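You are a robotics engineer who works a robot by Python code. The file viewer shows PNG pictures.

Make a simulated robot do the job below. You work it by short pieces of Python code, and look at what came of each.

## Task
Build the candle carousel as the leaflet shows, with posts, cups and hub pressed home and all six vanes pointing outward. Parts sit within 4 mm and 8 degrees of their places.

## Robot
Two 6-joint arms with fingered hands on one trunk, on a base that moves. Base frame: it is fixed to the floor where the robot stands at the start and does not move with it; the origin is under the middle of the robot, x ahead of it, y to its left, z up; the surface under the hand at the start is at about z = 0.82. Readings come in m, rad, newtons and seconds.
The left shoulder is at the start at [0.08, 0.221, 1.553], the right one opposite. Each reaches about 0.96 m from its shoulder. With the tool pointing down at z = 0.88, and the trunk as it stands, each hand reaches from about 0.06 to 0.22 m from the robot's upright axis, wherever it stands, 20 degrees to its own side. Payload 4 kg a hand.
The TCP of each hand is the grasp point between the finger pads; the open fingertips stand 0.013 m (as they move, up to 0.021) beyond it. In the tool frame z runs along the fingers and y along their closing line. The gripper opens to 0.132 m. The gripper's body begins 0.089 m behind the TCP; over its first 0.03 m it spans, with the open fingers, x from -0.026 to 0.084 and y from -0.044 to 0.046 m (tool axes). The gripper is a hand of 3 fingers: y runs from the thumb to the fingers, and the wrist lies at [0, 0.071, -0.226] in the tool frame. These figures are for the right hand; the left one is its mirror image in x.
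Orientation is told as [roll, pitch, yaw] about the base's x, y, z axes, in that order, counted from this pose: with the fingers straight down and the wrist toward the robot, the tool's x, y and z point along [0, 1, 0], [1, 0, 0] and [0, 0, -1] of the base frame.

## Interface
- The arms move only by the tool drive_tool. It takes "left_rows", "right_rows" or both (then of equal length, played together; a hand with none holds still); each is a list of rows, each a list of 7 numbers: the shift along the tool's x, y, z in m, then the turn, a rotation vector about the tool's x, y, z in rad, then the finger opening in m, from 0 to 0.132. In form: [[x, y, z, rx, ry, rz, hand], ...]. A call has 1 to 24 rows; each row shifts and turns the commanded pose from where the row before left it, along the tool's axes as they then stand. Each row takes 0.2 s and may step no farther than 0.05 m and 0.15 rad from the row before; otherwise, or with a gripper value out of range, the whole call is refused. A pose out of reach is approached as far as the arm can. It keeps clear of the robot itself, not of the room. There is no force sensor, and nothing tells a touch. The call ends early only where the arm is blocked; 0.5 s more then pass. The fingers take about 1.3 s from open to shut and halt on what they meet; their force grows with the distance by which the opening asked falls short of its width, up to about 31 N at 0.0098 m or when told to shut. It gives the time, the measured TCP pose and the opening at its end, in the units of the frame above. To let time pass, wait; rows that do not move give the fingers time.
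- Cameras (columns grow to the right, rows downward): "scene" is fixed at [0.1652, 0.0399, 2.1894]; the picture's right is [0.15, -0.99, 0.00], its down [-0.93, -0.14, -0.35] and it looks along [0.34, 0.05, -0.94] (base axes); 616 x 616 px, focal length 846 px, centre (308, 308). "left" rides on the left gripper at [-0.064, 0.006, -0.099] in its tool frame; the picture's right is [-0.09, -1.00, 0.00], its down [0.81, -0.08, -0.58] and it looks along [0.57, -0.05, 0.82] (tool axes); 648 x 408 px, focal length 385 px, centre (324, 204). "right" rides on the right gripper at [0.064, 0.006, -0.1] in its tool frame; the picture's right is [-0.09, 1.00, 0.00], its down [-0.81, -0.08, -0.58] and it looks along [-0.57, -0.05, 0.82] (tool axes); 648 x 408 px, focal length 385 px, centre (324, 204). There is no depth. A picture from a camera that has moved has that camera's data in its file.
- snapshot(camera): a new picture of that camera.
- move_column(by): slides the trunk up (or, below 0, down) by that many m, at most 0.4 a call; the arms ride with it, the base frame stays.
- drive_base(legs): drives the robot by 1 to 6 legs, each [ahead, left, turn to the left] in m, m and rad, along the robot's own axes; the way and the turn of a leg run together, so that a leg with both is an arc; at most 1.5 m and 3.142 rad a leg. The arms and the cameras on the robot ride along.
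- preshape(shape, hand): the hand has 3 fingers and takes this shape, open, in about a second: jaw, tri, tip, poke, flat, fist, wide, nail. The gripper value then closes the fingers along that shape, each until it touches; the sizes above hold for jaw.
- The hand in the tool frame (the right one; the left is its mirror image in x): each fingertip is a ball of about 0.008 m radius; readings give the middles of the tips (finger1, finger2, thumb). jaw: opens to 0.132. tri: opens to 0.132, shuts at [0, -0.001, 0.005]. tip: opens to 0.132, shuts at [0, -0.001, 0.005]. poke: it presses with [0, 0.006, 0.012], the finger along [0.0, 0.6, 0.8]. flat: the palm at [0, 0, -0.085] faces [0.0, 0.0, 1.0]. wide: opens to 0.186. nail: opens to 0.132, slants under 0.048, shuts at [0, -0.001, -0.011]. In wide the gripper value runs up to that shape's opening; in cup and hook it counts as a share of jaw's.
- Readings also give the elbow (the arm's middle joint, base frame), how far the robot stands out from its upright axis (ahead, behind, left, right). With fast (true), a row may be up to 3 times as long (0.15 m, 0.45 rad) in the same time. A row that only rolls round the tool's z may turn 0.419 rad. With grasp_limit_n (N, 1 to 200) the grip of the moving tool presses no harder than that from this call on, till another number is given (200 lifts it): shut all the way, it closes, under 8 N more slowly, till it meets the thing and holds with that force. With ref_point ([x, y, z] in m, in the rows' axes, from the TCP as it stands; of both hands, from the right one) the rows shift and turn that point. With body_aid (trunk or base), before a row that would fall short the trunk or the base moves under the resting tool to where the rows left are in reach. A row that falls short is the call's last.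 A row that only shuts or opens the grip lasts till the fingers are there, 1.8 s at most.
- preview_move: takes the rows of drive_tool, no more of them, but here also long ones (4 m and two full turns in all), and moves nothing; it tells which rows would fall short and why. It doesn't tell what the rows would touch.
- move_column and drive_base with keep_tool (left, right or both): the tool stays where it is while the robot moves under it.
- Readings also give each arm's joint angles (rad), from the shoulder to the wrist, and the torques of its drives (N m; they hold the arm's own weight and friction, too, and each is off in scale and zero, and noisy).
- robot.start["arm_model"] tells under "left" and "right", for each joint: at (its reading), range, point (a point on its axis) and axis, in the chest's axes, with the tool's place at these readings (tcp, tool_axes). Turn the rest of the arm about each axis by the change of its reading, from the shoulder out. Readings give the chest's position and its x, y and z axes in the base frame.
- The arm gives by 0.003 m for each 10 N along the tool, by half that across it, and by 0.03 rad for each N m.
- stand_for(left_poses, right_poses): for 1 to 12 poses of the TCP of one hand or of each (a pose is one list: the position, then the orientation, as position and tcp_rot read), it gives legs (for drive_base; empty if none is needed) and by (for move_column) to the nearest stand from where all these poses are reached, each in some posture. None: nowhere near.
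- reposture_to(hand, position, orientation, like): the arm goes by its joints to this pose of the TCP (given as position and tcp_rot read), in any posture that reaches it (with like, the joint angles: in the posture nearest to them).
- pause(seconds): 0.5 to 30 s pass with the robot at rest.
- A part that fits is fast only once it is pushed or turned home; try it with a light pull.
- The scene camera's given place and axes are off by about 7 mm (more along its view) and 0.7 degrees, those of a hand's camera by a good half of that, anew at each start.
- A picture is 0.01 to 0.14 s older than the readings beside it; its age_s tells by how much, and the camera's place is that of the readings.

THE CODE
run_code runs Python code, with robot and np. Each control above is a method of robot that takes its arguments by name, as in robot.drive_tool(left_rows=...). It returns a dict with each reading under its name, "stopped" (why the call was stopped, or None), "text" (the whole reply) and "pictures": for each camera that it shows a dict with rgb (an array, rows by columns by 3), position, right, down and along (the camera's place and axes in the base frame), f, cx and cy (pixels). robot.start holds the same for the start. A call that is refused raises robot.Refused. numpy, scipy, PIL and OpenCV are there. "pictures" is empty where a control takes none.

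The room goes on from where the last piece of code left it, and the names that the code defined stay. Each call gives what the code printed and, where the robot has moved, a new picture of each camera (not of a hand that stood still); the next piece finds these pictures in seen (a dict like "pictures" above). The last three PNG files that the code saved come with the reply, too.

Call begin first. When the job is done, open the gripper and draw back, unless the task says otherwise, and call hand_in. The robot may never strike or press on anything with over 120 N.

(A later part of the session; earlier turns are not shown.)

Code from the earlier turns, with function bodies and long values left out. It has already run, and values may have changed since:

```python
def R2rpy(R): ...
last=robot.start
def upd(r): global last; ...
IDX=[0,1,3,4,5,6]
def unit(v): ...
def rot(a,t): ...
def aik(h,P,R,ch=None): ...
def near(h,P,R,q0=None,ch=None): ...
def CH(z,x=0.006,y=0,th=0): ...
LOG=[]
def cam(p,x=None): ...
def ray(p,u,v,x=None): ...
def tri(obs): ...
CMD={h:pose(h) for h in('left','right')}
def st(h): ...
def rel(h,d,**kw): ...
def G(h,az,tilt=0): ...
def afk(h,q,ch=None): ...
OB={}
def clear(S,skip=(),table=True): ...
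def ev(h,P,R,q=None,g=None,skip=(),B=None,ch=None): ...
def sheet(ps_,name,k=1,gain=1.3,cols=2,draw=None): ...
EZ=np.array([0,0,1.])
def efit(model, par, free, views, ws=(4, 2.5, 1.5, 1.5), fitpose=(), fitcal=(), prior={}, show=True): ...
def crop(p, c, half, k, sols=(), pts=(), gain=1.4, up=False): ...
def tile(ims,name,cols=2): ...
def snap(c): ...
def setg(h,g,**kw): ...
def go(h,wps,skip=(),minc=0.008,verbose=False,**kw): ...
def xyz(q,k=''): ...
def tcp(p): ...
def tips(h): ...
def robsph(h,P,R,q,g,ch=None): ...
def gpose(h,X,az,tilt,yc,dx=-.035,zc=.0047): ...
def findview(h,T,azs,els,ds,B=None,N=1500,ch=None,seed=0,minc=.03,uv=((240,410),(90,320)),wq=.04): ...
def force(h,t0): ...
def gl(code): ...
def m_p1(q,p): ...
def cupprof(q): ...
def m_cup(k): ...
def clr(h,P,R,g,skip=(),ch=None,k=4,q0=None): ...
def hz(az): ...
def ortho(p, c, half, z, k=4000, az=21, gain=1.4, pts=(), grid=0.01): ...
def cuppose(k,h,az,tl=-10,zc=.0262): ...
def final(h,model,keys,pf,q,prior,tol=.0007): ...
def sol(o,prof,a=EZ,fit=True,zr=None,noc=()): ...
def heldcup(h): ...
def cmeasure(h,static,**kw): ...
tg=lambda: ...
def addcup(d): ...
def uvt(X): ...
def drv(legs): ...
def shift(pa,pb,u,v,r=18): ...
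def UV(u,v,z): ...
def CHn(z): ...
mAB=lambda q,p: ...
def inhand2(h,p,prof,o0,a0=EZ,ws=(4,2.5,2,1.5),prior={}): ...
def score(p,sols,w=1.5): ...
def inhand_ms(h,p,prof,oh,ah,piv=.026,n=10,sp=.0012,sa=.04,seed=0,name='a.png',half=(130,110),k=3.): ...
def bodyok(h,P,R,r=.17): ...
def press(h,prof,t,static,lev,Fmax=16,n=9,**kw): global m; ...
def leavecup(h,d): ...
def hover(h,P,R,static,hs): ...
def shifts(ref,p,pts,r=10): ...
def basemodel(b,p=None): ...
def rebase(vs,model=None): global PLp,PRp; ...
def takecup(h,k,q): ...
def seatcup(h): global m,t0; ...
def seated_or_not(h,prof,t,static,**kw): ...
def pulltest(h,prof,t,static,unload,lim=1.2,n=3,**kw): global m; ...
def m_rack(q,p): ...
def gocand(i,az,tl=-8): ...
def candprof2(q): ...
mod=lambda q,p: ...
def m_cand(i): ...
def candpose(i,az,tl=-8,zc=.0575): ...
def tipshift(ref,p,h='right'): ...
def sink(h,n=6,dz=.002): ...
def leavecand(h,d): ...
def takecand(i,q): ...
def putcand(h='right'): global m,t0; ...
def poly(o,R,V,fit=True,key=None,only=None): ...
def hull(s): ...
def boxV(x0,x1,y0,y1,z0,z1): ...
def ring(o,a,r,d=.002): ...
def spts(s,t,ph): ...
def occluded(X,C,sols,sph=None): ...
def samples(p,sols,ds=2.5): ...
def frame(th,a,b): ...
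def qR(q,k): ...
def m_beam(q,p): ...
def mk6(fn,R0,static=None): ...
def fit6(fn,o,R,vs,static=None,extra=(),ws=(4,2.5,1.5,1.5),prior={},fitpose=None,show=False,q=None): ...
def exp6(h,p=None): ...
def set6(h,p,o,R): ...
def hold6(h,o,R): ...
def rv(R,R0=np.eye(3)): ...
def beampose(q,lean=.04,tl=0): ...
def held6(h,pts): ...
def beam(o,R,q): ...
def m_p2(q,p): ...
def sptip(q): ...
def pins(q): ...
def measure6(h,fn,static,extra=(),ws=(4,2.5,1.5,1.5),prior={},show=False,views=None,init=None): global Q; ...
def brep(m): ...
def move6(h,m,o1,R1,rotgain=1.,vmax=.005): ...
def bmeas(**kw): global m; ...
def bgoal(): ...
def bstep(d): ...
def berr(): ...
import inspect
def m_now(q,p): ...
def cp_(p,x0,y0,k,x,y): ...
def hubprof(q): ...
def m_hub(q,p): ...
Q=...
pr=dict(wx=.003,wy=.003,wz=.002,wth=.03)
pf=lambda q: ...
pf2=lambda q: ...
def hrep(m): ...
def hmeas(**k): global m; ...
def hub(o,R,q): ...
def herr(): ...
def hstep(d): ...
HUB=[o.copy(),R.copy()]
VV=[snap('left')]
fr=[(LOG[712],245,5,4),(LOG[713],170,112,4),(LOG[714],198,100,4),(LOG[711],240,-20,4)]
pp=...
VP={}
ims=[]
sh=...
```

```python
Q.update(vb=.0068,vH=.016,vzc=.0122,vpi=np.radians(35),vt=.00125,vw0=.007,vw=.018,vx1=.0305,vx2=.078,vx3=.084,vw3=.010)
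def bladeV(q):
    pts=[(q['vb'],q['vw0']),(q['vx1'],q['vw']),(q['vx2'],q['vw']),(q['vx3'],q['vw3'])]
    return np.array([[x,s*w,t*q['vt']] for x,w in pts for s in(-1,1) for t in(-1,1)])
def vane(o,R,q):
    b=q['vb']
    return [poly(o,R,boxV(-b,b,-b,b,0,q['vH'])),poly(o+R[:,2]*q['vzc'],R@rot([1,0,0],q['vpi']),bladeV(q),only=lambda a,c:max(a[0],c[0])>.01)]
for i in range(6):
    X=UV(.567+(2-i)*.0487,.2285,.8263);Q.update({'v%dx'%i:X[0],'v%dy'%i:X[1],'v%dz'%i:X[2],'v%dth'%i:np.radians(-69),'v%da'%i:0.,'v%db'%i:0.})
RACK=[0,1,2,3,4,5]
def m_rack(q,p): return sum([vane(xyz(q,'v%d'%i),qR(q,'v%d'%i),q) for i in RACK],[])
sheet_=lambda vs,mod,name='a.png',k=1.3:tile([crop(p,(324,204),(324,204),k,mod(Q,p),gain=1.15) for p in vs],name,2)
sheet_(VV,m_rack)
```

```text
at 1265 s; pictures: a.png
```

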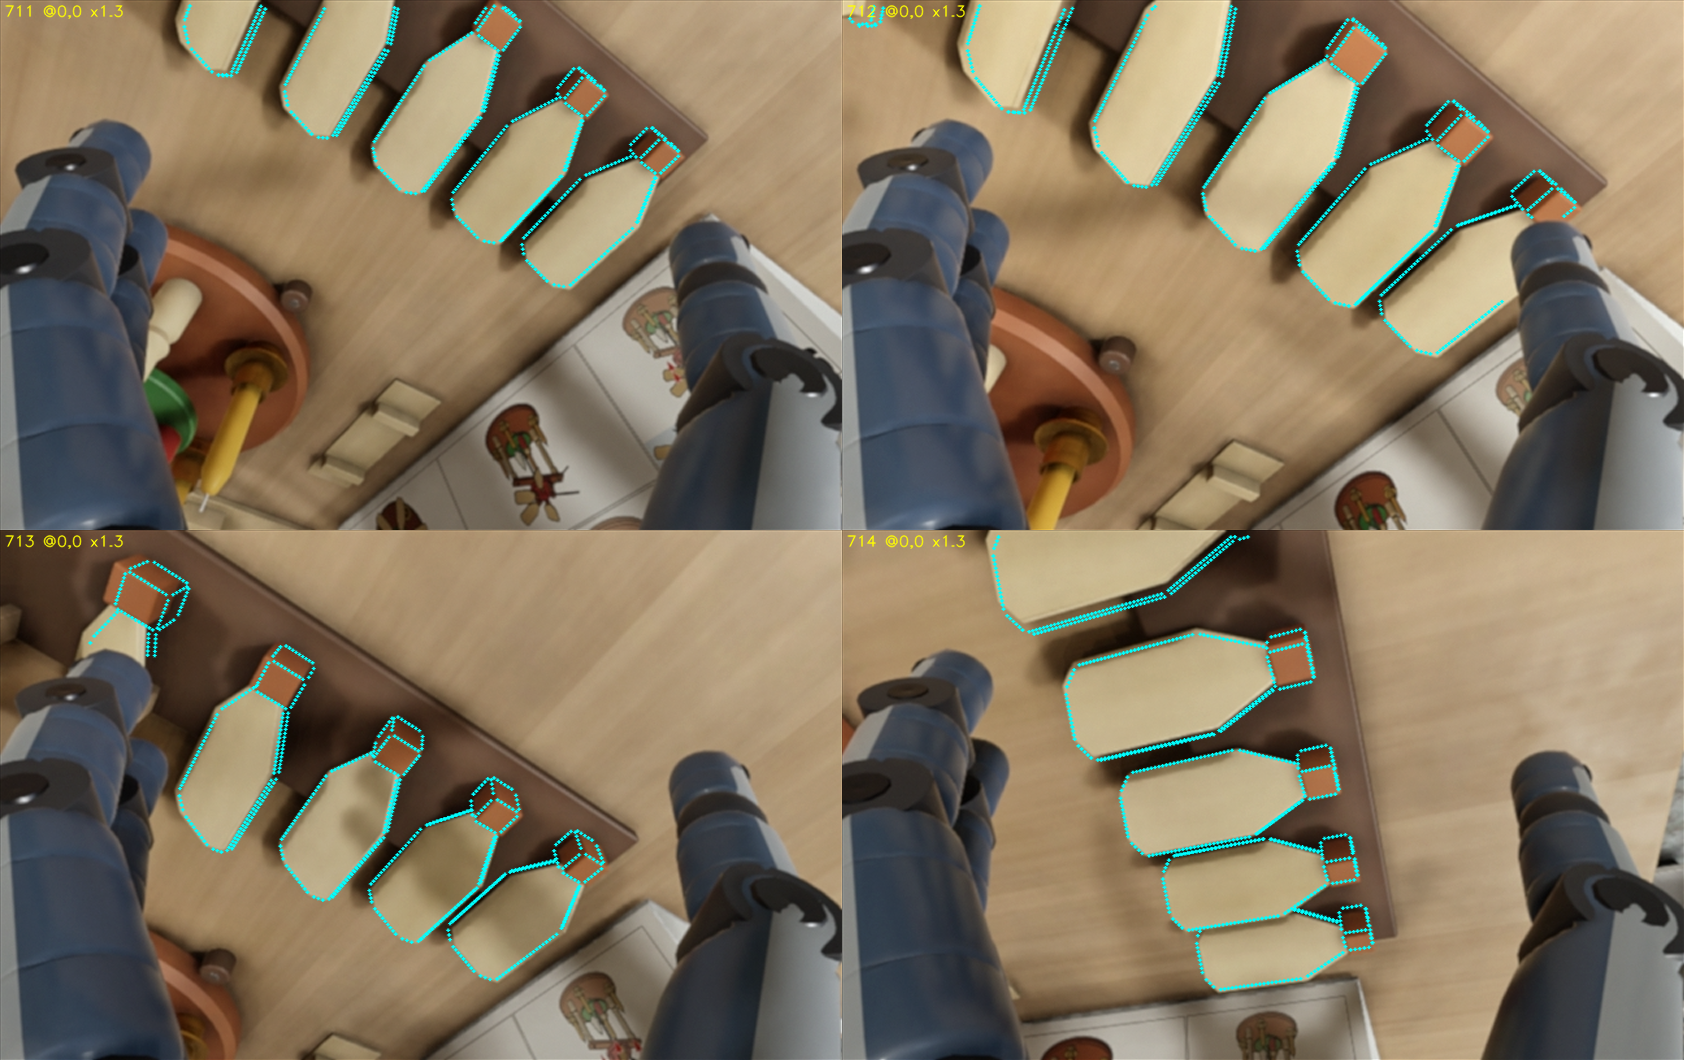

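```python
setg('left',.132)
for u,v,z,az in[(.45,.22,.90,180),(.46,.25,.90,145),(.47,.30,.89,135)]:
    P,R=gpose('left',UV(u,v,z),az,0,0);print(clr('left',P,R,.132))
    go('left',[(P,R)],step=.02,rstep=.08,minc=.02);VV.append(snap('left'))
for i in range(6):
    X=UV(.567+(2-i)*.05,.2285,.8263);Q.update({'v%dx'%i:X[0],'v%dy'%i:X[1]})
keys=['v%d%s'%(i,k) for i in range(6) for k in('x','y','th')]
pr={k:.03 if 'th' in k else .002 for k in keys}
Q=efit(m_rack,Q,keys,VV,fitpose=VV,ws=(5,3,2),prior=pr,show=False)
k2=['v%d%s'%(i,k) for i in range(6) for k in('z','a','b')];pr.update({k:.0006 if k[-1]=='z' else .01 for k in k2})
sh=['vb','vH','vzc','vpi','vt','vw0','vw','vx1','vx2','vx3','vw3'];pr.update({k:.001 for k in sh});pr['vpi']=.03
Q=efit(m_rack,Q,keys+k2+sh,VV,fitpose=VV,ws=(2.5,1.5,1.5),prior=pr)
for i in range(6): print(i,np.round(uvt(xyz(Q,'v%d'%i))*1e4)/10,round(np.degrees(Q['v%dth'%i]),2))
sheet_(VV[3:],m_rack)
```

```text
(array([ 0.1 , -0.26,  1.84, -0.61, -1.3 , -1.95]), 0.71, [('vane4', 33), ('vane5', 33), ('vane3', 44), ('table', 70)])
left t 1268.0 P [0.3403 0.3651 0.9001] err mm [-1.  -1.7 -4.6] mrad [ 8. -5.  1.] open 0.1314 q [ 0.1  -0.28  1.84 -0.62 -1.28 -1.93] cz 1.5406
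(array([ 0.3 , -0.28,  1.85, -0.22, -0.94, -2.77]), 0.23, [('vane5', 33), ('vane4', 34), ('vane3', 60), ('vane2', 66)])
left t 1270.1 P [0.339  0.3972 0.9011] err mm [-0.9 -1.2 -3.6] mrad [ 3. -9.  2.] open 0.1314 q [ 0.31 -0.3   1.86 -0.22 -0.92 -2.78] cz 1.5406
(array([ 0.48, -0.21,  1.76,  0.05, -0.89,  3.06]), -0.06, [('vane5', 33), ('vane4', 46), ('table', 60), ('vane3', 75)])
Traceback (most recent call last):
  File "code257", line 4, in <module>
    go('left',[(P,R)],step=.02,rstep=.08,minc=.02);VV.append(snap('left'))
    ~~^^^^^^^^^^^^^^^^^^^^^^^^^^^^^^^^^^^^^^^^^^^^
  File "code28", line 5, in go
    raise Exception('plan refused: margin %.2f clear %s jump %.2f'%(mm,cl,jump))
Exception: plan refused: margin -0.13 clear (0.027, 'vane5') jump 6.25
at 1270 s; pictures: scene, left
```

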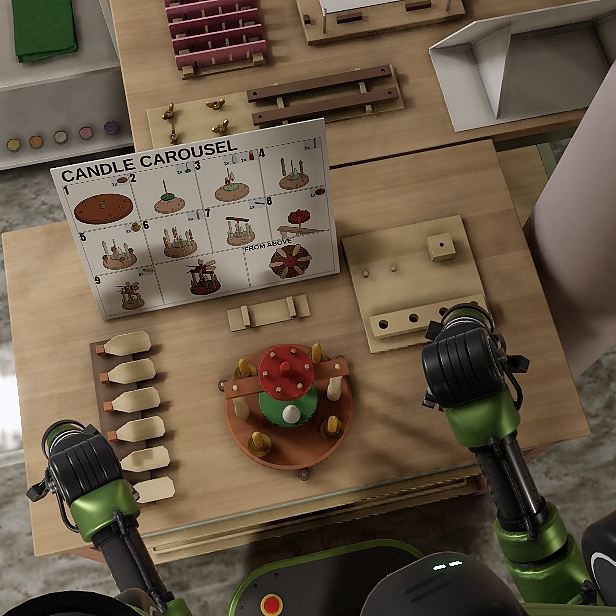

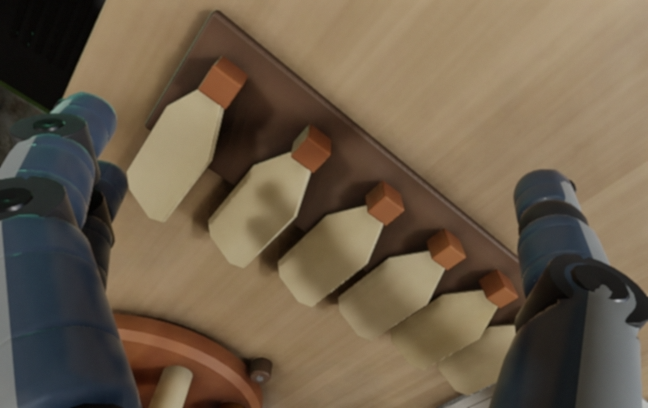

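```python
for i in range(6):
    X=UV(.567+(2-i)*.05,.2285,.8263);Q.update({'v%dx'%i:X[0],'v%dy'%i:X[1]})
keys=['v%d%s'%(i,k) for i in range(6) for k in('x','y','th')]
pr={k:.03 if 'th' in k else .002 for k in keys}
Q=efit(m_rack,Q,keys,VV,fitpose=VV,ws=(5,3,2),prior=pr,show=False)
k2=['v%d%s'%(i,k) for i in range(6) for k in('z','a','b')];pr.update({k:.0006 if k[-1]=='z' else .01 for k in k2})
sh=['vb','vH','vzc','vpi','vt','vw0','vw','vx1','vx2','vx3','vw3'];pr.update({k:.001 for k in sh});pr['vpi']=.03
Q=efit(m_rack,Q,keys+k2+sh,VV,fitpose=VV,ws=(2.5,1.5,1.5),prior=pr)
for i in range(6): print(i,np.round(uvt(xyz(Q,'v%d'%i))*1e4)/10,round(np.degrees(Q['v%dth'%i]),2))
sheet_(VV[2:],m_rack)
```

```text
n [781, 989, 917, 1028, 1203, 997] med [0.14, 0.15, 0.2, 0.21, 0.2, 0.18]
v0x=541.83(0.49) v0y=452.35(0.33) v0th=-1209.95(2.04) v1x=494.63(0.41) v1y=434.37(0.32) v1th=-1208.23(1.44) v2x=447.42(0.36) v2y=416.32(0.31) v2th=-1209.79(0.98) v3x=400.46(0.33) v3y=398.15(0.32) v3th=-1209.87(0.82) v4x=353.23(0.32) v4y=380.01(0.32) v4th=-1207.91(0.83) v5x=306.22(0.33) v5y=362.05(0.33) v5th=-1208.84(0.93) v0z=826.49(0.28) v0a=-5.20(4.86) v0b=10.27(3.15) v1z=826.60(0.26) v1a=-4.02(4.14) v1b=6.91(2.44) v2z=826.56(0.25) v2a=0.61(3.37) v2b=11.83(2.02) v3z=826.24(0.25) v3a=5.12(3.18) v3b=16.48(1.83) v4z=826.27(0.25) v4a=10.04(3.09) v4b=15.31(1.94) v5z=826.14(0.29) v5a=-0.45(3.70) v5b=12.43(2.81) vb=7.02(0.02) vH=15.23(0.09) vzc=10.81(0.09) vpi=562.61(3.02) vt=0.02(0.02) vw0=7.18(0.03) vw=18.08(0.04) vx1=30.08(0.08) vx2=78.67(0.18) vx3=85.00(0.17) vw3=10.18(0.13)
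0 [668. 228. 826.] -69.33
1 [617. 228. 827.] -69.23
2 [567. 228. 827.] -69.32
3 [517. 228. 826.] -69.32
4 [466. 228. 826.] -69.21
5 [416. 228. 826.] -69.26
at 1270 s; pictures: a.png
```

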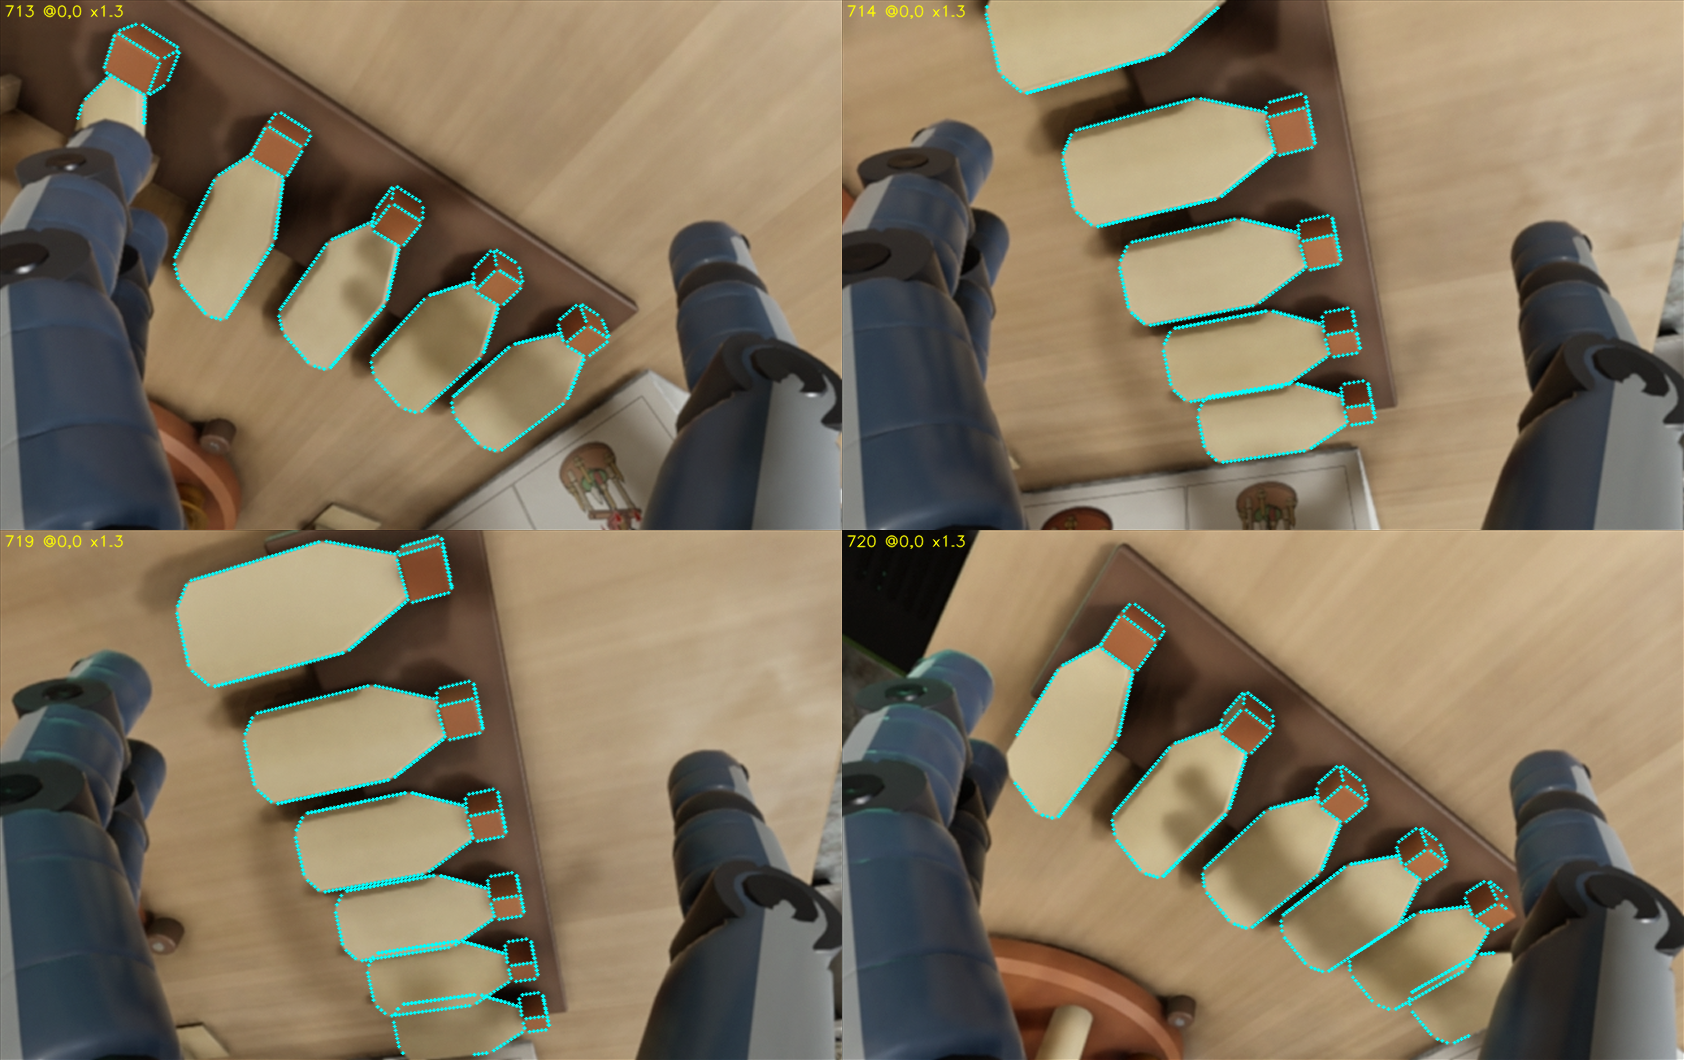

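```python
src=inspect.getsource(samples).replace("            if s['only'] and","            if s.get('sil') and fr[f1] and fr[f2]: continue\n            if s['only'] and")
exec(src,globals())
def vane(o,R,q):
    b=q['vb']
    return [poly(o,R,boxV(-b,b,-b,b,0,q['vH'])),dict(poly(o+R[:,2]*q['vzc'],R@rot([1,0,0],q['vpi']),bladeV(q),only=lambda a,c:max(a[0],c[0])>.01),sil=True)]
Q['vt']=.0011;Q['vw']=.0178;Q['vpi']=np.radians(33)
Q=efit(m_rack,Q,keys+k2+sh,VV,fitpose=VV,ws=(2.5,1.5,1.5),prior=pr)
tile([crop(p,xyz(Q,'v%d'%i)+hz(-69)*.03,(90,70),4,m_rack(Q,p),gain=1.15) for p,i in[(VV[2],3),(VV[5],5),(VV[4],5),(VV[1],2)]],'a.png')
```

```text
n [607, 759, 746, 777, 957, 789] med [0.14, 0.14, 0.19, 0.18, 0.2, 0.2]
v0x=541.92(0.49) v0y=452.35(0.33) v0th=-1210.32(2.09) v1x=494.65(0.41) v1y=434.32(0.32) v1th=-1207.83(1.49) v2x=447.48(0.36) v2y=416.27(0.31) v2th=-1208.65(1.02) v3x=400.48(0.33) v3y=398.13(0.32) v3th=-1208.71(0.89) v4x=353.19(0.32) v4y=379.97(0.32) v4th=-1206.04(0.90) v5x=306.16(0.33) v5y=361.90(0.33) v5th=-1206.92(1.02) v0z=826.58(0.28) v0a=1.97(5.35) v0b=8.94(3.27) v1z=826.65(0.26) v1a=7.18(4.56) v1b=9.53(2.62) v2z=826.57(0.25) v2a=6.25(3.54) v2b=10.90(2.14) v3z=826.33(0.25) v3a=4.67(3.36) v3b=13.03(1.99) v4z=826.35(0.26) v4a=6.21(3.31) v4b=12.42(2.09) v5z=826.18(0.29) v5a=-2.21(3.86) v5b=11.03(2.89) vb=7.04(0.02) vH=15.11(0.09) vzc=10.75(0.09) vpi=588.23(3.84) vt=0.68(0.07) vw0=7.05(0.04) vw=18.00(0.04) vx1=30.15(0.09) vx2=78.59(0.18) vx3=84.77(0.17) vw3=10.15(0.12)
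at 1270 s; pictures: a.png
```

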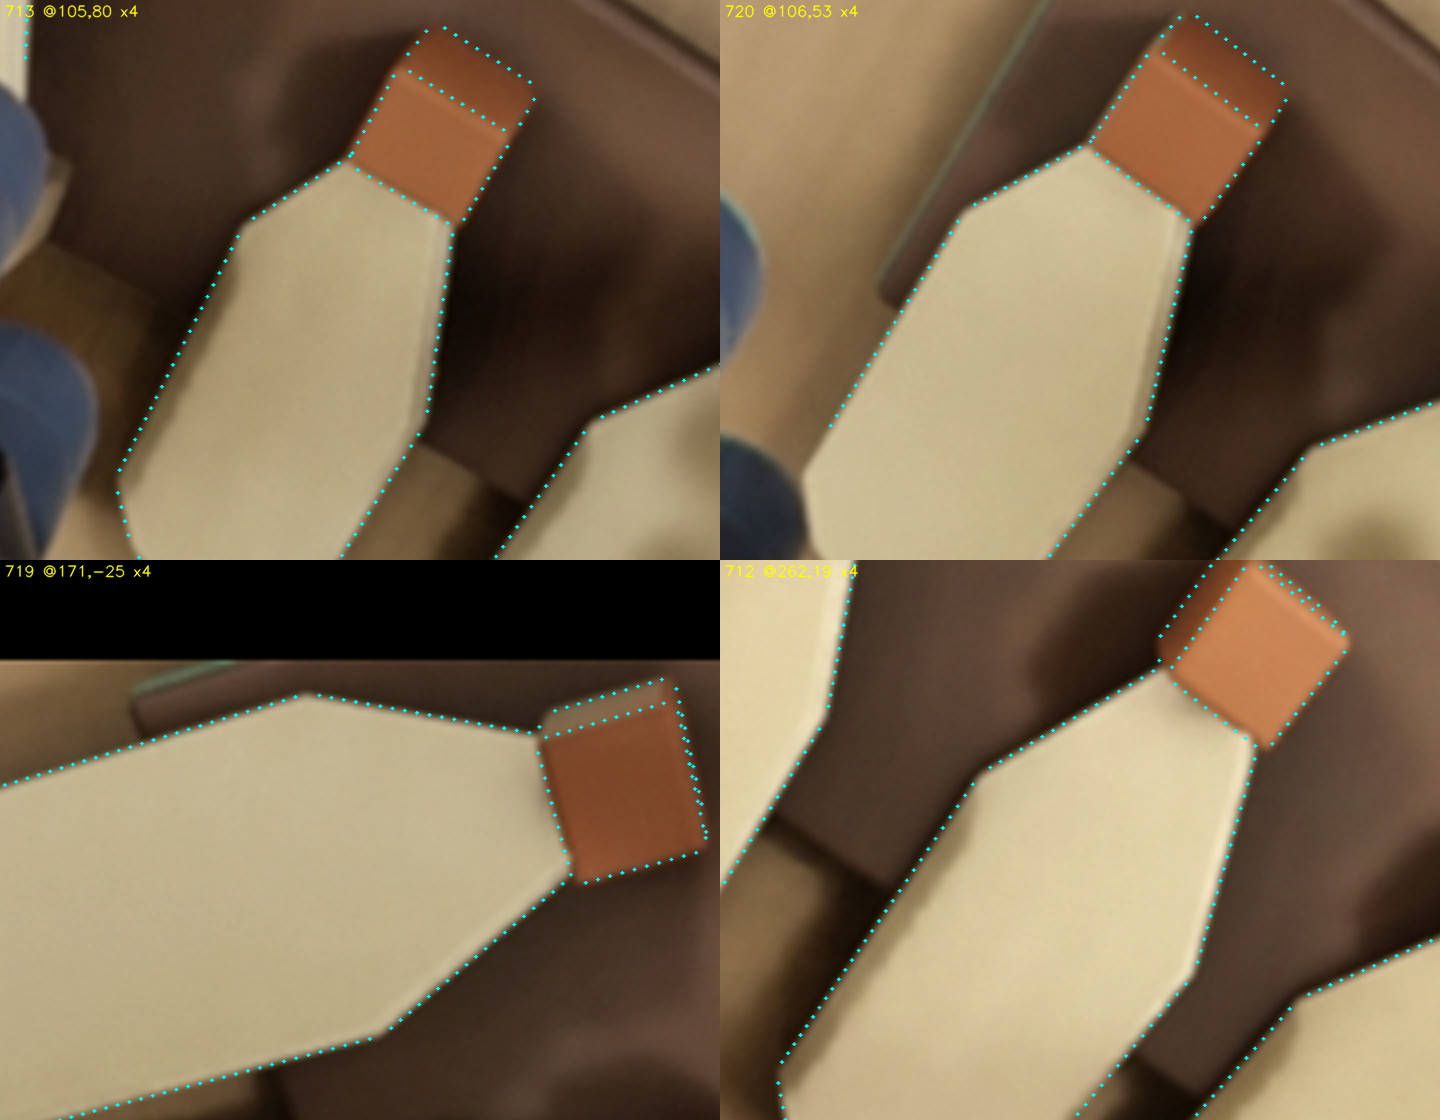

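```python
p=LOG[718];Pt,Rt=tcp(p);C=cam(p)[0]
def onx(u,v,x):
    d=Rt.T@ray(p,u,v);c=Rt.T@(C-Pt);t=(x-c[0])/d[0];return np.round((c+t*d)*1e3,1),round(t*1e3/385,3)
for nm,u,v,x in[('f1 ball',284,137,-.012),('f2 ball',283,197,.012),('DIP',222,128,-.022),('PIP',121,186,-.0235),('th ball',369,176,0),('th IP',410,211,0),('th MCP',533,257,-.013)]: print(nm,onx(u,v,x))
tile([crop(p,(324,204),(280,130),2.4,gain=1.5)],'a.png',1)
```

```text
f1 ball (array([-12. ,  12.8,   4.4]), np.float64(0.316))
f2 ball (array([12. , 12.3,  6.6]), np.float64(0.352))
DIP (array([-22. ,  27.3, -14.6]), np.float64(0.266))
PIP (array([-23.5,  38.6, -46. ]), np.float64(0.206))
th ball (array([  0. , -16. ,   5.7]), np.float64(0.338))
th IP (array([  0. , -26.6, -12.6]), np.float64(0.305))
th MCP (array([-13. , -44.3, -44.4]), np.float64(0.244))
at 1270 s; pictures: a.png
```

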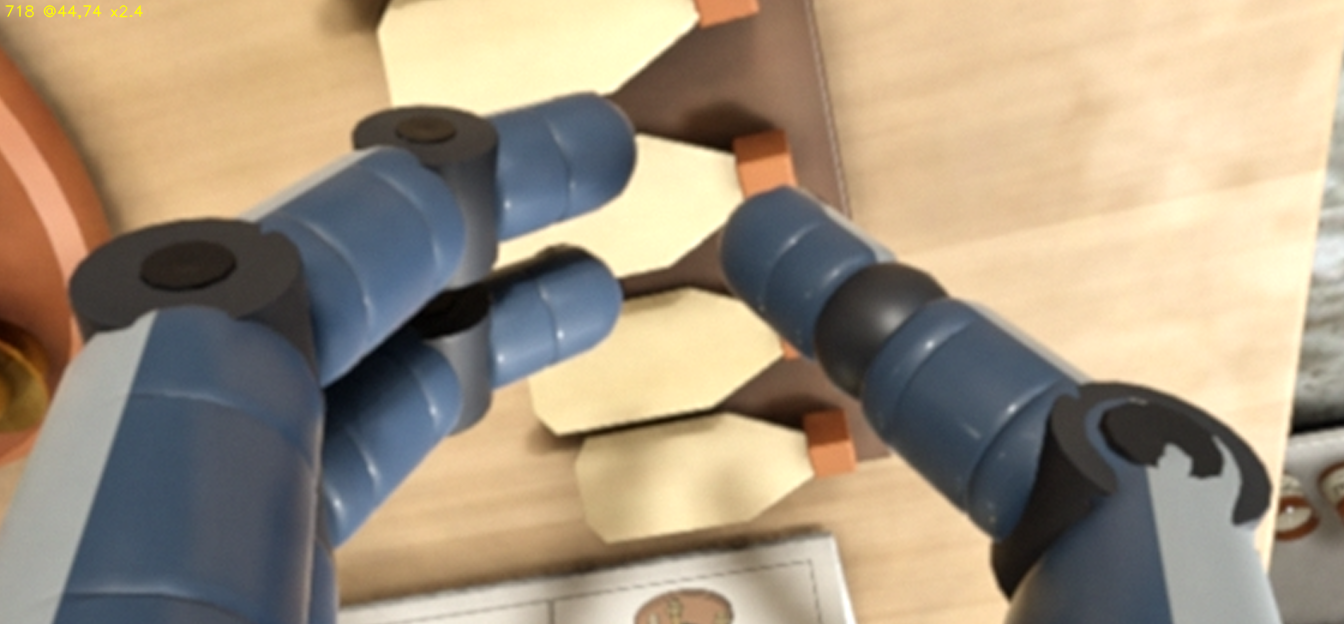

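```python
from scipy.spatial import cKDTree
def fsph(g):
    d=(g-.012)/2;o=[];lab=[]
    def sg(a,b,r0,r1,N,l):
        for t in np.linspace(0,1,N): o.append([*(np.array(a)*(1-t)+np.array(b)*t),r0*(1-t)+r1*t]);lab.append(l if t==0 and l<3 else 9)
    for k,x in enumerate((-.012,.012)):
        a=[x,.0143+d,.005];b=[x,.0285+d*.85,-.0146];c=[x,.0395+d*.6,-.046]
        sg(a,b,.008,.0095,7,k);sg(b,c,.0098,.0115,7,9);sg(c,[x,.022,-.088],.012,.012,5,9)
    a=[0,-.0150-d,.0043];b=[0,-.026-d*.85,-.013];c=[0,-.0435-d*.55,-.044]
    sg(a,b,.008,.0092,7,2);sg(b,c,.0095,.0125,7,9);sg(c,[0,-.036,-.085],.0135,.0135,5,9)
    return np.array(o),np.array(lab)
def surf(s,ds=.0007):
    F,E=hull(s);V=s['V'];lo,hi=V.min(0),V.max(0)
    Gd=np.stack(np.meshgrid(*[np.linspace(lo[i],hi[i],int((hi[i]-lo[i])/ds)+2) for i in range(3)],indexing='ij'),-1).reshape(-1,3)
    Gd=Gd[(Gd@F[:,:3].T+F[:,3]).max(1)<1e-6];Gd=Gd[(Gd@F[:,:3].T+F[:,3]).max(1)>-ds]
    return s['o']+Gd@s['R'].T
qv=dict(Q,vH=.016,vzc=.0112,vt=.001,vpi=np.radians(34.5))
def vpts(o,R): return [surf(s) for s in vane(np.array(o,float),R,qv)]
I3=np.eye(3);own_b,own_l=vpts([0,0,0],I3)
hc=np.array([-.03,0,0])
def nb(k): Rk=rot([0,0,1],k*np.pi/3);return np.vstack(vpts(hc+Rk@[.03,0,0],Rk))
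def pegp(k): Rk=rot([0,0,1],k*np.pi/3);return surf(poly(hc+Rk@[.03,0,0],Rk,boxV(-.0028,.0028,-.0028,.0028,0,.012)))
kn=np.array([hc+[r*np.cos(a),r*np.sin(a),z] for z,r in[(z,.009) for z in np.arange(0,.0221,.001)]+[(.022+t*.0054,.009-t*.004) for t in np.linspace(0,1,7)]+[(.0274,r) for r in(.0,.002,.004)] for a in np.linspace(0,2*np.pi,60)])
dsc=np.array([hc+[r*np.cos(a),r*np.sin(a),0] for r in np.arange(.01,.0405,.001) for a in np.linspace(0,2*np.pi,200)])
TR=dict(block=cKDTree(own_b),blade=cKDTree(own_l),knob=cKDTree(kn),disc=cKDTree(dsc),nbH=cKDTree(nb(1)),nbL=cKDTree(nb(-1)),nb2=cKDTree(np.vstack([nb(2),nb(-2),nb(3)])),
        rkH=cKDTree(np.vstack(vpts([0,.05,0],I3))),rkL=cKDTree(np.vstack(vpts([0,-.05,0],I3))),pgH=cKDTree(pegp(1)),pgL=cKDTree(pegp(-1)))
def Fgrip(s,k,phi,psi=0,rho=0,xc=0,zc=.011,pen=.001):
    # thumb on side s (+1 high side), finger k (0: x=-12, 1: x=+12); phi leans the hand toward the blade
    D=2*(.007+.008-pen)/np.cos(psi)/np.cos(rho);dy=np.sqrt(D*D-.012**2);g=.012+dy-.0293
    S,l=fsph(g);A=S[l==2][0,:3];B=S[l==k][0,:3];e=unit(B-A);z=unit(EZ-e*e[2]);Mt=np.c_[e,z,np.cross(e,z)]
    ew=rot([0,0,1],psi)@rot([1,0,0],rho)@np.array([0,-s,0.]);zw=-np.array([np.sin(phi),0,np.cos(phi)]);zw=unit(zw-ew*(ew@zw))
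    R=np.c_[ew,zw,np.cross(ew,zw)]@Mt.T;return np.array([xc,0,zc])-R@(A+B)/2,R,g
def gclear(P,R,g,touch,names,dg=.006,ups=(0,.003,.006,.012,.02)):
    out={}
    for gg,up in[(g,0)]+[(g+dg,u) for u in ups]:
        S,l=fsph(gg);X=P+S[:,:3]@R.T+[0,0,up]
        for nm in names:
            if nm=='plate': d=X[:,2]-S[:,3]
            else:
                d=TR[nm].query(X)[0]-S[:,3]
                if nm=='block':
                    near_=np.min([np.linalg.norm(S[:,:3]-S[l==t][0,:3],axis=1) for t in touch],0)<.009
                    d=d[~near_]
            out[nm]=min(out.get(nm,9),d.min())
    return {k:round(v*1e3,1) for k,v in out.items()}
names=['block','blade','knob','plate','nbH','nbL','nb2','rkH','rkL']
for s in(1,-1):
    for k in(0,1):
        for ph in(-50,-40,-30,-20,45,55,65):
            P,R,g=Fgrip(s,k,np.radians(ph));S,l=fsph(g);X2=P+R@S[l==1-k][0,:3]
            if X2[2]<.011: continue
            c=gclear(P,R,g,(2,k),names);print(s,k,ph,'g %.1f'%(g*1e3),min(c.values()),' '.join('%s %.1f'%kv for kv in c.items()))
```

```text
1 0 -50 g 8.0 -8.8 block 3.7 blade 2.8 knob 9.8 plate 2.0 nbH -8.8 nbL -3.3 nb2 1.3 rkH 9.3 rkL 10.0
1 0 -40 g 8.0 -7.9 block 3.7 blade 2.8 knob 10.5 plate 2.1 nbH -7.9 nbL -1.7 nb2 7.2 rkH 9.1 rkL 10.7
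1 0 -30 g 8.0 -6.9 block 3.7 blade 1.7 knob 11.6 plate 2.3 nbH -6.9 nbL -0.2 nb2 11.8 rkH 9.1 rkL 11.2
1 0 -20 g 8.0 -5.5 block 3.9 blade -1.1 knob 13.3 plate 2.5 nbH -5.5 nbL 1.1 nb2 15.7 rkH 9.3 rkL 11.3
1 1 45 g 8.0 -0.7 block 3.7 blade 2.5 knob -0.7 plate 2.0 nbH 3.3 nbL 1.8 nb2 19.8 rkH 9.0 rkL 8.9
1 1 55 g 8.0 1.9 block 3.8 blade 2.5 knob 3.0 plate 1.9 nbH 3.2 nbL 2.0 nb2 23.0 rkH 2.7 rkL 5.9
1 1 65 g 8.0 -4.2 block 3.8 blade 2.5 knob 6.7 plate 1.8 nbH 3.0 nbL 2.2 nb2 26.4 rkH -4.2 rkL 1.9
-1 0 45 g 8.0 -6.1 block 3.7 blade 2.8 knob -0.7 plate 2.0 nbH 1.8 nbL 3.3 nb2 19.8 rkH 10.3 rkL -6.1
-1 0 55 g 8.0 -10.7 block 3.8 blade 2.8 knob 3.0 plate 1.9 nbH 2.0 nbL 3.2 nb2 23.0 rkH 9.7 rkL -10.7
-1 0 65 g 8.0 -12.1 block 3.8 blade 2.6 knob 6.7 plate 1.8 nbH 2.2 nbL 3.0 nb2 26.4 rkH 9.2 rkL -12.1
-1 1 -50 g 8.0 -8.8 block 3.7 blade 2.5 knob 9.8 plate 2.0 nbH -3.3 nbL -8.8 nb2 -0.6 rkH 10.0 rkL 9.3
-1 1 -40 g 8.0 -7.9 block 3.7 blade -0.6 knob 10.5 plate 2.1 nbH -1.7 nbL -7.9 nb2 7.2 rkH 10.7 rkL 9.1
-1 1 -30 g 8.0 -6.9 block 3.7 blade -3.5 knob 11.6 plate 2.3 nbH -0.2 nbL -6.9 nb2 11.8 rkH 11.2 rkL 9.1
-1 1 -20 g 8.0 -6.5 block 3.9 blade -6.5 knob 13.3 plate 2.5 nbH 1.1 nbL -5.5 nb2 15.7 rkH 11.3 rkL 9.3
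at 1270 s; pictures: none, as the robot has not moved
```

```python
def gcl(P,R,g,touch,early,dg=.005):
    a=gclear(P,R,g,touch,['block','blade','plate','rkH','rkL'],dg,ups=(0,.005,.012))
    b=gclear(P+[0,0,early],R,g,touch,['knob','nbH','nbL','nb2'],dg,ups=(0,.005));a.update(b);return a
from scipy.optimize import differential_evolution
import time;t_=time.time()
for s,k,lo,hi in[(1,0,-50,0),(-1,1,-50,0),(1,1,0,45),(-1,0,0,45)]:
    for early in(0,.003,.006):
        def f(x):
            P,R,g=Fgrip(s,k,*np.radians(x[:3]),x[3]*1e-3,x[4]*1e-3);D=.028
            pen=max(0,np.hypot(x[1],x[2])-7)+max(0,x[4]+abs(np.sin(np.radians(x[2])))*14-13)+max(0,abs(x[3])+abs(np.sin(np.radians(x[1])))*14-4)
            return -min(gcl(P,R,g,(2,k),early).values())+2*pen
        r=differential_evolution(f,[(lo,hi),(-7,7),(-7,7),(-4,4),(10,13)],maxiter=10,popsize=6,seed=1,polish=False)
        P,R,g=Fgrip(s,k,*np.radians(r.x[:3]),r.x[3]*1e-3,r.x[4]*1e-3)
        print(s,k,early,np.round(r.x,1),round(-r.fun,1),' '.join('%s %.1f'%kv for kv in gcl(P,R,g,(2,k),early).items()))
print(time.time()-t_)
```

```text
1 0 0 [-18.7  -4.    5.7   2.7  11.6] -0.3 block 4.2 blade -0.1 plate 2.2 rkH 11.7 rkL 8.8 knob 16.4 nbH -0.3 nbL 0.8 nb2 21.8
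1 0 0.003 [-18.9  -4.6   0.1   2.2  12.9] 0.6 block 4.7 blade 0.7 plate 4.5 rkH 9.7 rkL 12.6 knob 17.0 nbH 0.6 nbL 3.5 nb2 22.8
1 0 0.006 [-26.3  -2.9   4.7   1.2  11.7] 1.4 block 4.0 blade 1.4 plate 2.5 rkH 10.6 rkL 9.5 knob 15.0 nbH 1.5 nbL 2.7 nb2 20.7
-1 1 0 [-29.5   0.1  -2.4   3.3  12.4] -3.1 block 3.9 blade -2.8 plate 3.8 rkH 11.1 rkL 10.1 knob 13.7 nbH 2.4 nbL -3.1 nb2 15.8
-1 1 0.003 [-34.6   4.   -0.4   2.7  12.7] -1.6 block 4.4 blade -1.5 plate 4.2 rkH 12.4 rkL 8.0 knob 15.0 nbH 2.7 nbL -1.6 nb2 16.8
-1 1 0.006 [-36.8  -1.2   0.    3.4  13. ] 0.1 block 3.8 blade 0.4 plate 4.3 rkH 12.3 rkL 9.3 knob 13.6 nbH 6.1 nbL 0.1 nb2 15.8
1 1 0 [44.7  3.3 -0.4  1.8 12.4] 1.8 block 4.2 blade 1.9 plate 3.5 rkH 9.0 rkL 9.0 knob 1.8 nbH 4.2 nbL 4.6 nb2 21.6
1 1 0.003 [44.9  1.7 -2.9  0.7 12. ] 2.3 block 4.1 blade 2.5 plate 2.4 rkH 7.1 rkL 10.7 knob 2.3 nbH 3.6 nbL 3.2 nb2 22.7
1 1 0.006 [44.5  2.3  1.6 -0.3 12.1] 2.7 block 3.9 blade 2.8 plate 3.7 rkH 8.9 rkL 8.8 knob 3.4 nbH 2.7 nbL 2.7 nb2 22.7
-1 0 0 [37.9 -0.5 -6.9  3.2 10.5] -0.0 block 2.0 blade 1.6 plate 0.8 rkH 6.9 rkL 0.6 knob -0.0 nbH 3.5 nbL 6.1 nb2 18.8
-1 0 0.003 [36.2 -0.2 -4.5  3.4 12. ] 0.9 block 3.0 blade 1.2 plate 2.9 rkH 9.4 rkL 1.0 knob 1.1 nbH 4.7 nbL 6.4 nb2 20.5
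-1 0 0.006 [36.8  1.7 -5.8  2.2 11.4] 1.4 block 3.4 blade 2.1 plate 2.0 rkH 7.8 rkL 1.4 knob 1.7 nbH 3.6 nbL 6.1 nb2 21.0
156.82667231559753
at 1270 s; pictures: none, as the robot has not moved
```

```python
def vframe(i,q=None): q=q or Q;return xyz(q,'v%d'%i),rot([0,0,1],q['v%dth'%i])
FG=Fgrip(1,0,*np.radians([-23,-3.5,2.5]),.002,.012);print(FG,gcl(*FG,(2,0),.003))
def vhand(o,R,F=None): F=F or FG;return o+R@F[0],R@F[1]
for i in range(6): OB['vane%d'%i]=(*(xyz(Q,'v%d'%i)+hz(-69)*.04)[:2],.047,.82,.85)
skv=tuple('vane%d'%k for k in range(6))+('table',)
def ikrep(h,P,R,cz,skip,g=.012,k_=None):
    ch=CHn(cz) if k_ is None else CH(cz,**k_);o=[]
    for q_,mg in aik(h,P,R,ch):
        mg=min(mg,(q_[1]+.42)*2,abs(q_[4])-.15)
        if mg>0: o.append((np.round(q_,2).tolist(),round(float(mg),2),ev(h,P,R,q_,g=g,skip=skip,B=False,ch=ch)[2]))
    return o
for cz in(1.46,1.54):
    for i in range(6): print(cz,i,ikrep('left',*vhand(*vframe(i)),cz,skv))
HC=np.array([HUB[0][0],HUB[0][1],HUB[0][2]+Q['wT']])
for az in range(-180,180,20):
    Rv=rot([0,0,1],np.radians(az));print(az,ikrep('left',*vhand(HC+Rv[:,0]*.03,Rv),1.54,('hubtop','knob','spindle')))
```

```text
(array([0.0055, 0.0019, 0.0185]), array([[ 0.8602,  0.3284,  0.3901],
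       [ 0.36  , -0.9329, -0.0086],
       [ 0.3611,  0.1478, -0.9207]]), np.float64(0.008085683991832078)) {'block': np.float64(4.3), 'blade': np.float64(1.0), 'plate': np.float64(3.4), 'rkH': np.float64(10.0), 'rkL': np.float64(10.9), 'knob': np.float64(15.8), 'nbH': np.float64(-0.2), 'nbL': np.float64(2.4), 'nb2': np.float64(20.6)}
1.46 0 [([0.32, 0.29, 1.25, -2.81, 0.98, 0.06], 0.06, (0.011, 'table'))]
1.46 1 [([0.36, 0.15, 1.43, -2.8, 1.04, 0.05], 0.07, (0.011, 'table'))]
1.46 2 [([0.4, 0.02, 1.59, -2.77, 1.08, 0.01], 0.09, (0.011, 'table'))]
1.46 3 [([0.46, -0.1, 1.72, -2.75, 1.1, -0.05], 0.12, (0.011, 'table'))]
1.46 4 [([0.53, -0.22, 1.83, -2.71, 1.13, -0.13], 0.15, (0.011, 'table'))]
1.46 5 [([0.63, -0.33, 1.92, 0.48, -1.15, 2.91], 0.1, (0.01, 'table')), ([0.63, -0.33, 1.92, -2.66, 1.15, -0.24], 0.18, (0.01, 'table'))]
1.54 0 [([0.32, 0.37, 0.89, -2.71, 0.72, -0.08], 0.15, (0.011, 'table'))]
1.54 1 [([0.36, 0.2, 1.13, -2.72, 0.8, -0.07], 0.14, (0.011, 'table'))]
1.54 2 [([0.4, 0.06, 1.3, -2.71, 0.85, -0.11], 0.15, (0.011, 'table'))]
1.54 3 [([0.46, -0.06, 1.44, 0.46, -0.89, 2.97], 0.03, (0.011, 'table')), ([0.46, -0.06, 1.44, -2.68, 0.89, -0.17], 0.18, (0.011, 'table'))]
1.54 4 [([0.53, -0.18, 1.56, 0.5, -0.92, 2.89], 0.11, (0.011, 'table')), ([0.53, -0.18, 1.56, -2.65, 0.92, -0.25], 0.22, (0.011, 'table'))]
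1.54 5 [([0.63, -0.29, 1.65, 0.55, -0.95, 2.78], 0.22, (0.01, 'table')), ([0.63, -0.29, 1.65, -2.6, 0.95, -0.36], 0.26, (0.01, 'table'))]
-180 [([-0.35, 0.18, 1.78, 0.7, -1.97, 2.33], 0.04, (0.034, 'beam7')), ([-0.35, 0.18, 1.78, -2.44, 1.97, -0.81], 0.04, (0.034, 'beam7'))]
-160 [([-0.33, 0.12, 1.85, 0.65, -1.79, 2.59], 0.22, (0.036, 'beam6')), ([-0.33, 0.12, 1.85, -2.49, 1.79, -0.55], 0.22, (0.036, 'beam6'))]
-140 [([-0.34, 0.06, 1.92, 0.55, -1.62, 2.87], 0.13, (0.035, 'beam3')), ([-0.34, 0.06, 1.92, -2.59, 1.62, -0.27], 0.27, (0.035, 'beam3'))]
-120 [([-0.36, 0.0, 1.99, -2.76, 1.47, 0.04], 0.11, (0.033, 'beam3'))]
-100 [([-0.41, -0.04, 2.04, 0.17, -1.38, -2.75], 0.25, (0.033, 'beam2'))]
-80 [([-0.47, -0.06, 2.06, -0.08, -1.36, -2.37], 0.51, (0.033, 'beam3'))]
-60 [([-0.54, -0.06, 2.06, -0.32, -1.44, -1.99], 0.51, (0.033, 'beam3')), ([-0.54, -0.06, 2.06, 2.82, 1.44, 1.15], 0.05, (0.033, 'beam3'))]
-40 [([-0.6, -0.03, 2.03, -0.52, -1.59, -1.65], 0.42, (0.033, 'beam2')), ([-0.6, -0.03, 2.03, 2.63, 1.59, 1.49], 0.24, (0.033, 'beam2'))]
-20 [([-0.65, 0.01, 1.97, -0.64, -1.78, -1.35], 0.22, (0.033, 'beam3')), ([-0.65, 0.01, 1.97, 2.5, 1.78, 1.8], 0.22, (0.033, 'beam3'))]
0 [([-0.67, 0.07, 1.91, -0.71, -1.99, -1.06], 0.02, (0.034, 'beam3')), ([-0.67, 0.07, 1.91, 2.44, 1.99, 2.08], 0.02, (0.034, 'beam3'))]
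20 []
40 []
60 []
80 []
100 []
120 []
140 []
160 []
at 1270 s; pictures: none, as the robot has not moved
```

```python
print(IDX,last['left_joint angles'],[ (j.get('range') if isinstance(j,dict) else j) for j in robot.start['arm_model']['left']['joints']] if 'joints' in robot.start['arm_model']['left'] else robot.start['arm_model']['left'].keys())
Pv,Rv_=vhand(*vframe(5))
Pa=UV(.47,.36,1.04)
Ra=G('left',160)
print(aik('left',Pa,Ra));print(aik('left',Pa,Rv_))
qa=near('left',Pa,Ra)[0];qb=[x for x in aik('left',Pa,Rv_) if x[0][4]>0][0][0]
for t in np.linspace(0,1,11):
    q_=qa+(qb-qa)*t;P,R=afk('left',q_)[:2];S=robsph('left',P,R,q_,.03,None);d=clear(S,());k=min(d,key=d.get);print(np.round(uvt(P),3),k,round(d[k],3))
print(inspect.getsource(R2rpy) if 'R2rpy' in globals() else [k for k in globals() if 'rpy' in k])
```

```text
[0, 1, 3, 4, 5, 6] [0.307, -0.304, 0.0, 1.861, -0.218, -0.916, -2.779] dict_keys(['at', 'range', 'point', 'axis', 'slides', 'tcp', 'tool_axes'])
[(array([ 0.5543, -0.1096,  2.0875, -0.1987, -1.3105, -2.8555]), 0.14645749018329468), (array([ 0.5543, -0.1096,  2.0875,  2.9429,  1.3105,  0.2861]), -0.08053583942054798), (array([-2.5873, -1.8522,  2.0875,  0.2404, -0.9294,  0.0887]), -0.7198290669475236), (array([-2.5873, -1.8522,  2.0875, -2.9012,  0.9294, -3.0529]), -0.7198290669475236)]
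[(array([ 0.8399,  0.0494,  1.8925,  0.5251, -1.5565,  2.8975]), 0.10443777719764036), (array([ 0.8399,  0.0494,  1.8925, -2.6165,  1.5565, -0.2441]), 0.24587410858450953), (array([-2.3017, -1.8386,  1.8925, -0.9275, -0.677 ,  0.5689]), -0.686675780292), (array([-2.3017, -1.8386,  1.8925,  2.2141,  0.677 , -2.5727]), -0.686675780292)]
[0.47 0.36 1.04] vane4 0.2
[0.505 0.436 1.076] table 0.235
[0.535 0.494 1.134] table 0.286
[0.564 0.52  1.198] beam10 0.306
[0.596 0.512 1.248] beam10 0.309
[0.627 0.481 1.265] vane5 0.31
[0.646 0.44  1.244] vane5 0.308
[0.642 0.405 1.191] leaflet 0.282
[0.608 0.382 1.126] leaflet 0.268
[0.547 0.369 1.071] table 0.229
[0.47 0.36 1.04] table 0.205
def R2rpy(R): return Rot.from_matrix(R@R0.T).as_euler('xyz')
at 1270 s; pictures: none, as the robot has not moved
```

```python
setg('left',.03)
P0,R0_=CMD['left']
go('left',[(P0+[0,0,.06],G('left',155)),(Pa,Ra)],step=.03,rstep=.09)
def like7(q6): a=np.zeros(7);a[IDX]=q6;return a.tolist()
def repost(h,P,R,q6):
    r=upd(robot.reposture_to(hand=h,position=[float(x) for x in P],orientation=[float(x) for x in R2rpy(R)],like=like7(q6)));print(r['stopped'],r['text'][:300]);CMD[h]=(np.array(P,float),R);st(h)
repost('left',Pa,Rv_,qb)
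```

```text
left t 1274.3 P [0.3088 0.503  1.0373] err mm [-1.  -1.5 -2.7] mrad [ 4. -4.  1.] open 0.0295 q [ 0.57 -0.13  2.1  -0.19 -1.3  -2.86] cz 1.5394
None time_s: 1279.9
left_position: [0.3096, 0.5041, 1.0402]
left_tcp_rot: [0.371, -0.146, -2.444]
left_opening: 0.0298
left_shape: jaw
left_fingertips: [[-0.012, 0.0231, 0.0044], [0.0123, 0.0228, 0.0051], [-0.0008, -0.0238, 0.0043]]
left_joint angles: [0.85, 0.045, 0.0, 1.904, -2.615, 1.566, -0.255]
left
left t 1279.9 P [0.3096 0.5041 1.0402] err mm [-0.2 -0.4  0.2] mrad [ 4. -0. -5.] open 0.0298 q [ 0.85  0.04  1.9  -2.62  1.57 -0.26] cz 1.5394
at 1280 s; pictures: scene, left
```

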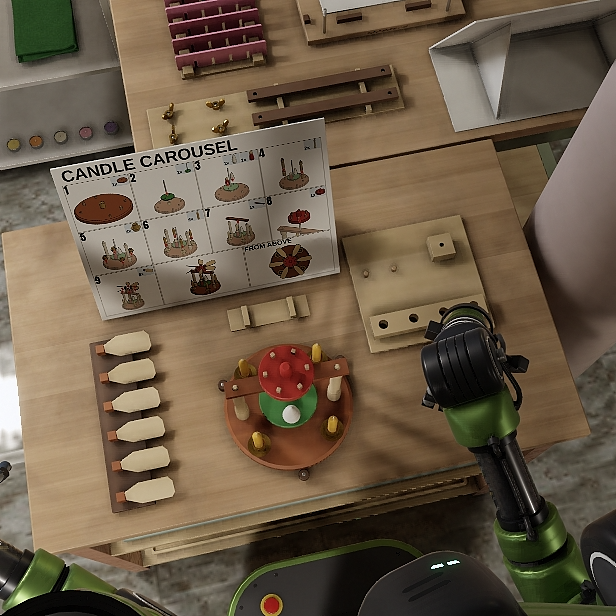

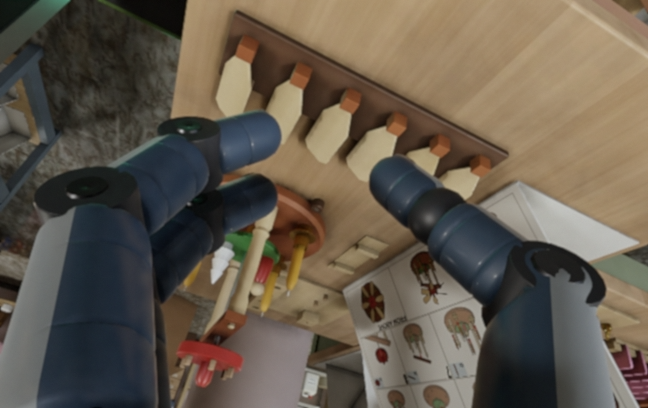

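```python
OB['fan']=(HC[0],HC[1],.118,1.03,1.058)
AZ=-138
Rv=rot([0,0,1],np.radians(AZ));PG=HC+Rv[:,0]*.03
Ph,Rh=vhand(PG,Rv);qh=[x for x in aik('left',Ph,Rh) if x[0][4]>0][0][0];print(qh)
Bl=np.vstack([robsph('left',Ph,Rh,qh,.02,None),robsph('left',Ph+[0,0,.05],Rh,qh,.02,None)])
ov=findview('right',PG+[0,0,.012],(55,110),(0,18),(.15,.22),B=Bl,N=3000,minc=.025,uv=((200,450),(80,330)),wq=.015)
for o in ov[:12]: print(round(o[0],2),np.round(uvt(o[1]),3),np.round(o[3],2),o[4],o[5])
```

```text
[-0.3359  0.0509  1.934  -2.6079  1.6057 -0.2437]
at 1280 s; pictures: none, as the robot has not moved
```

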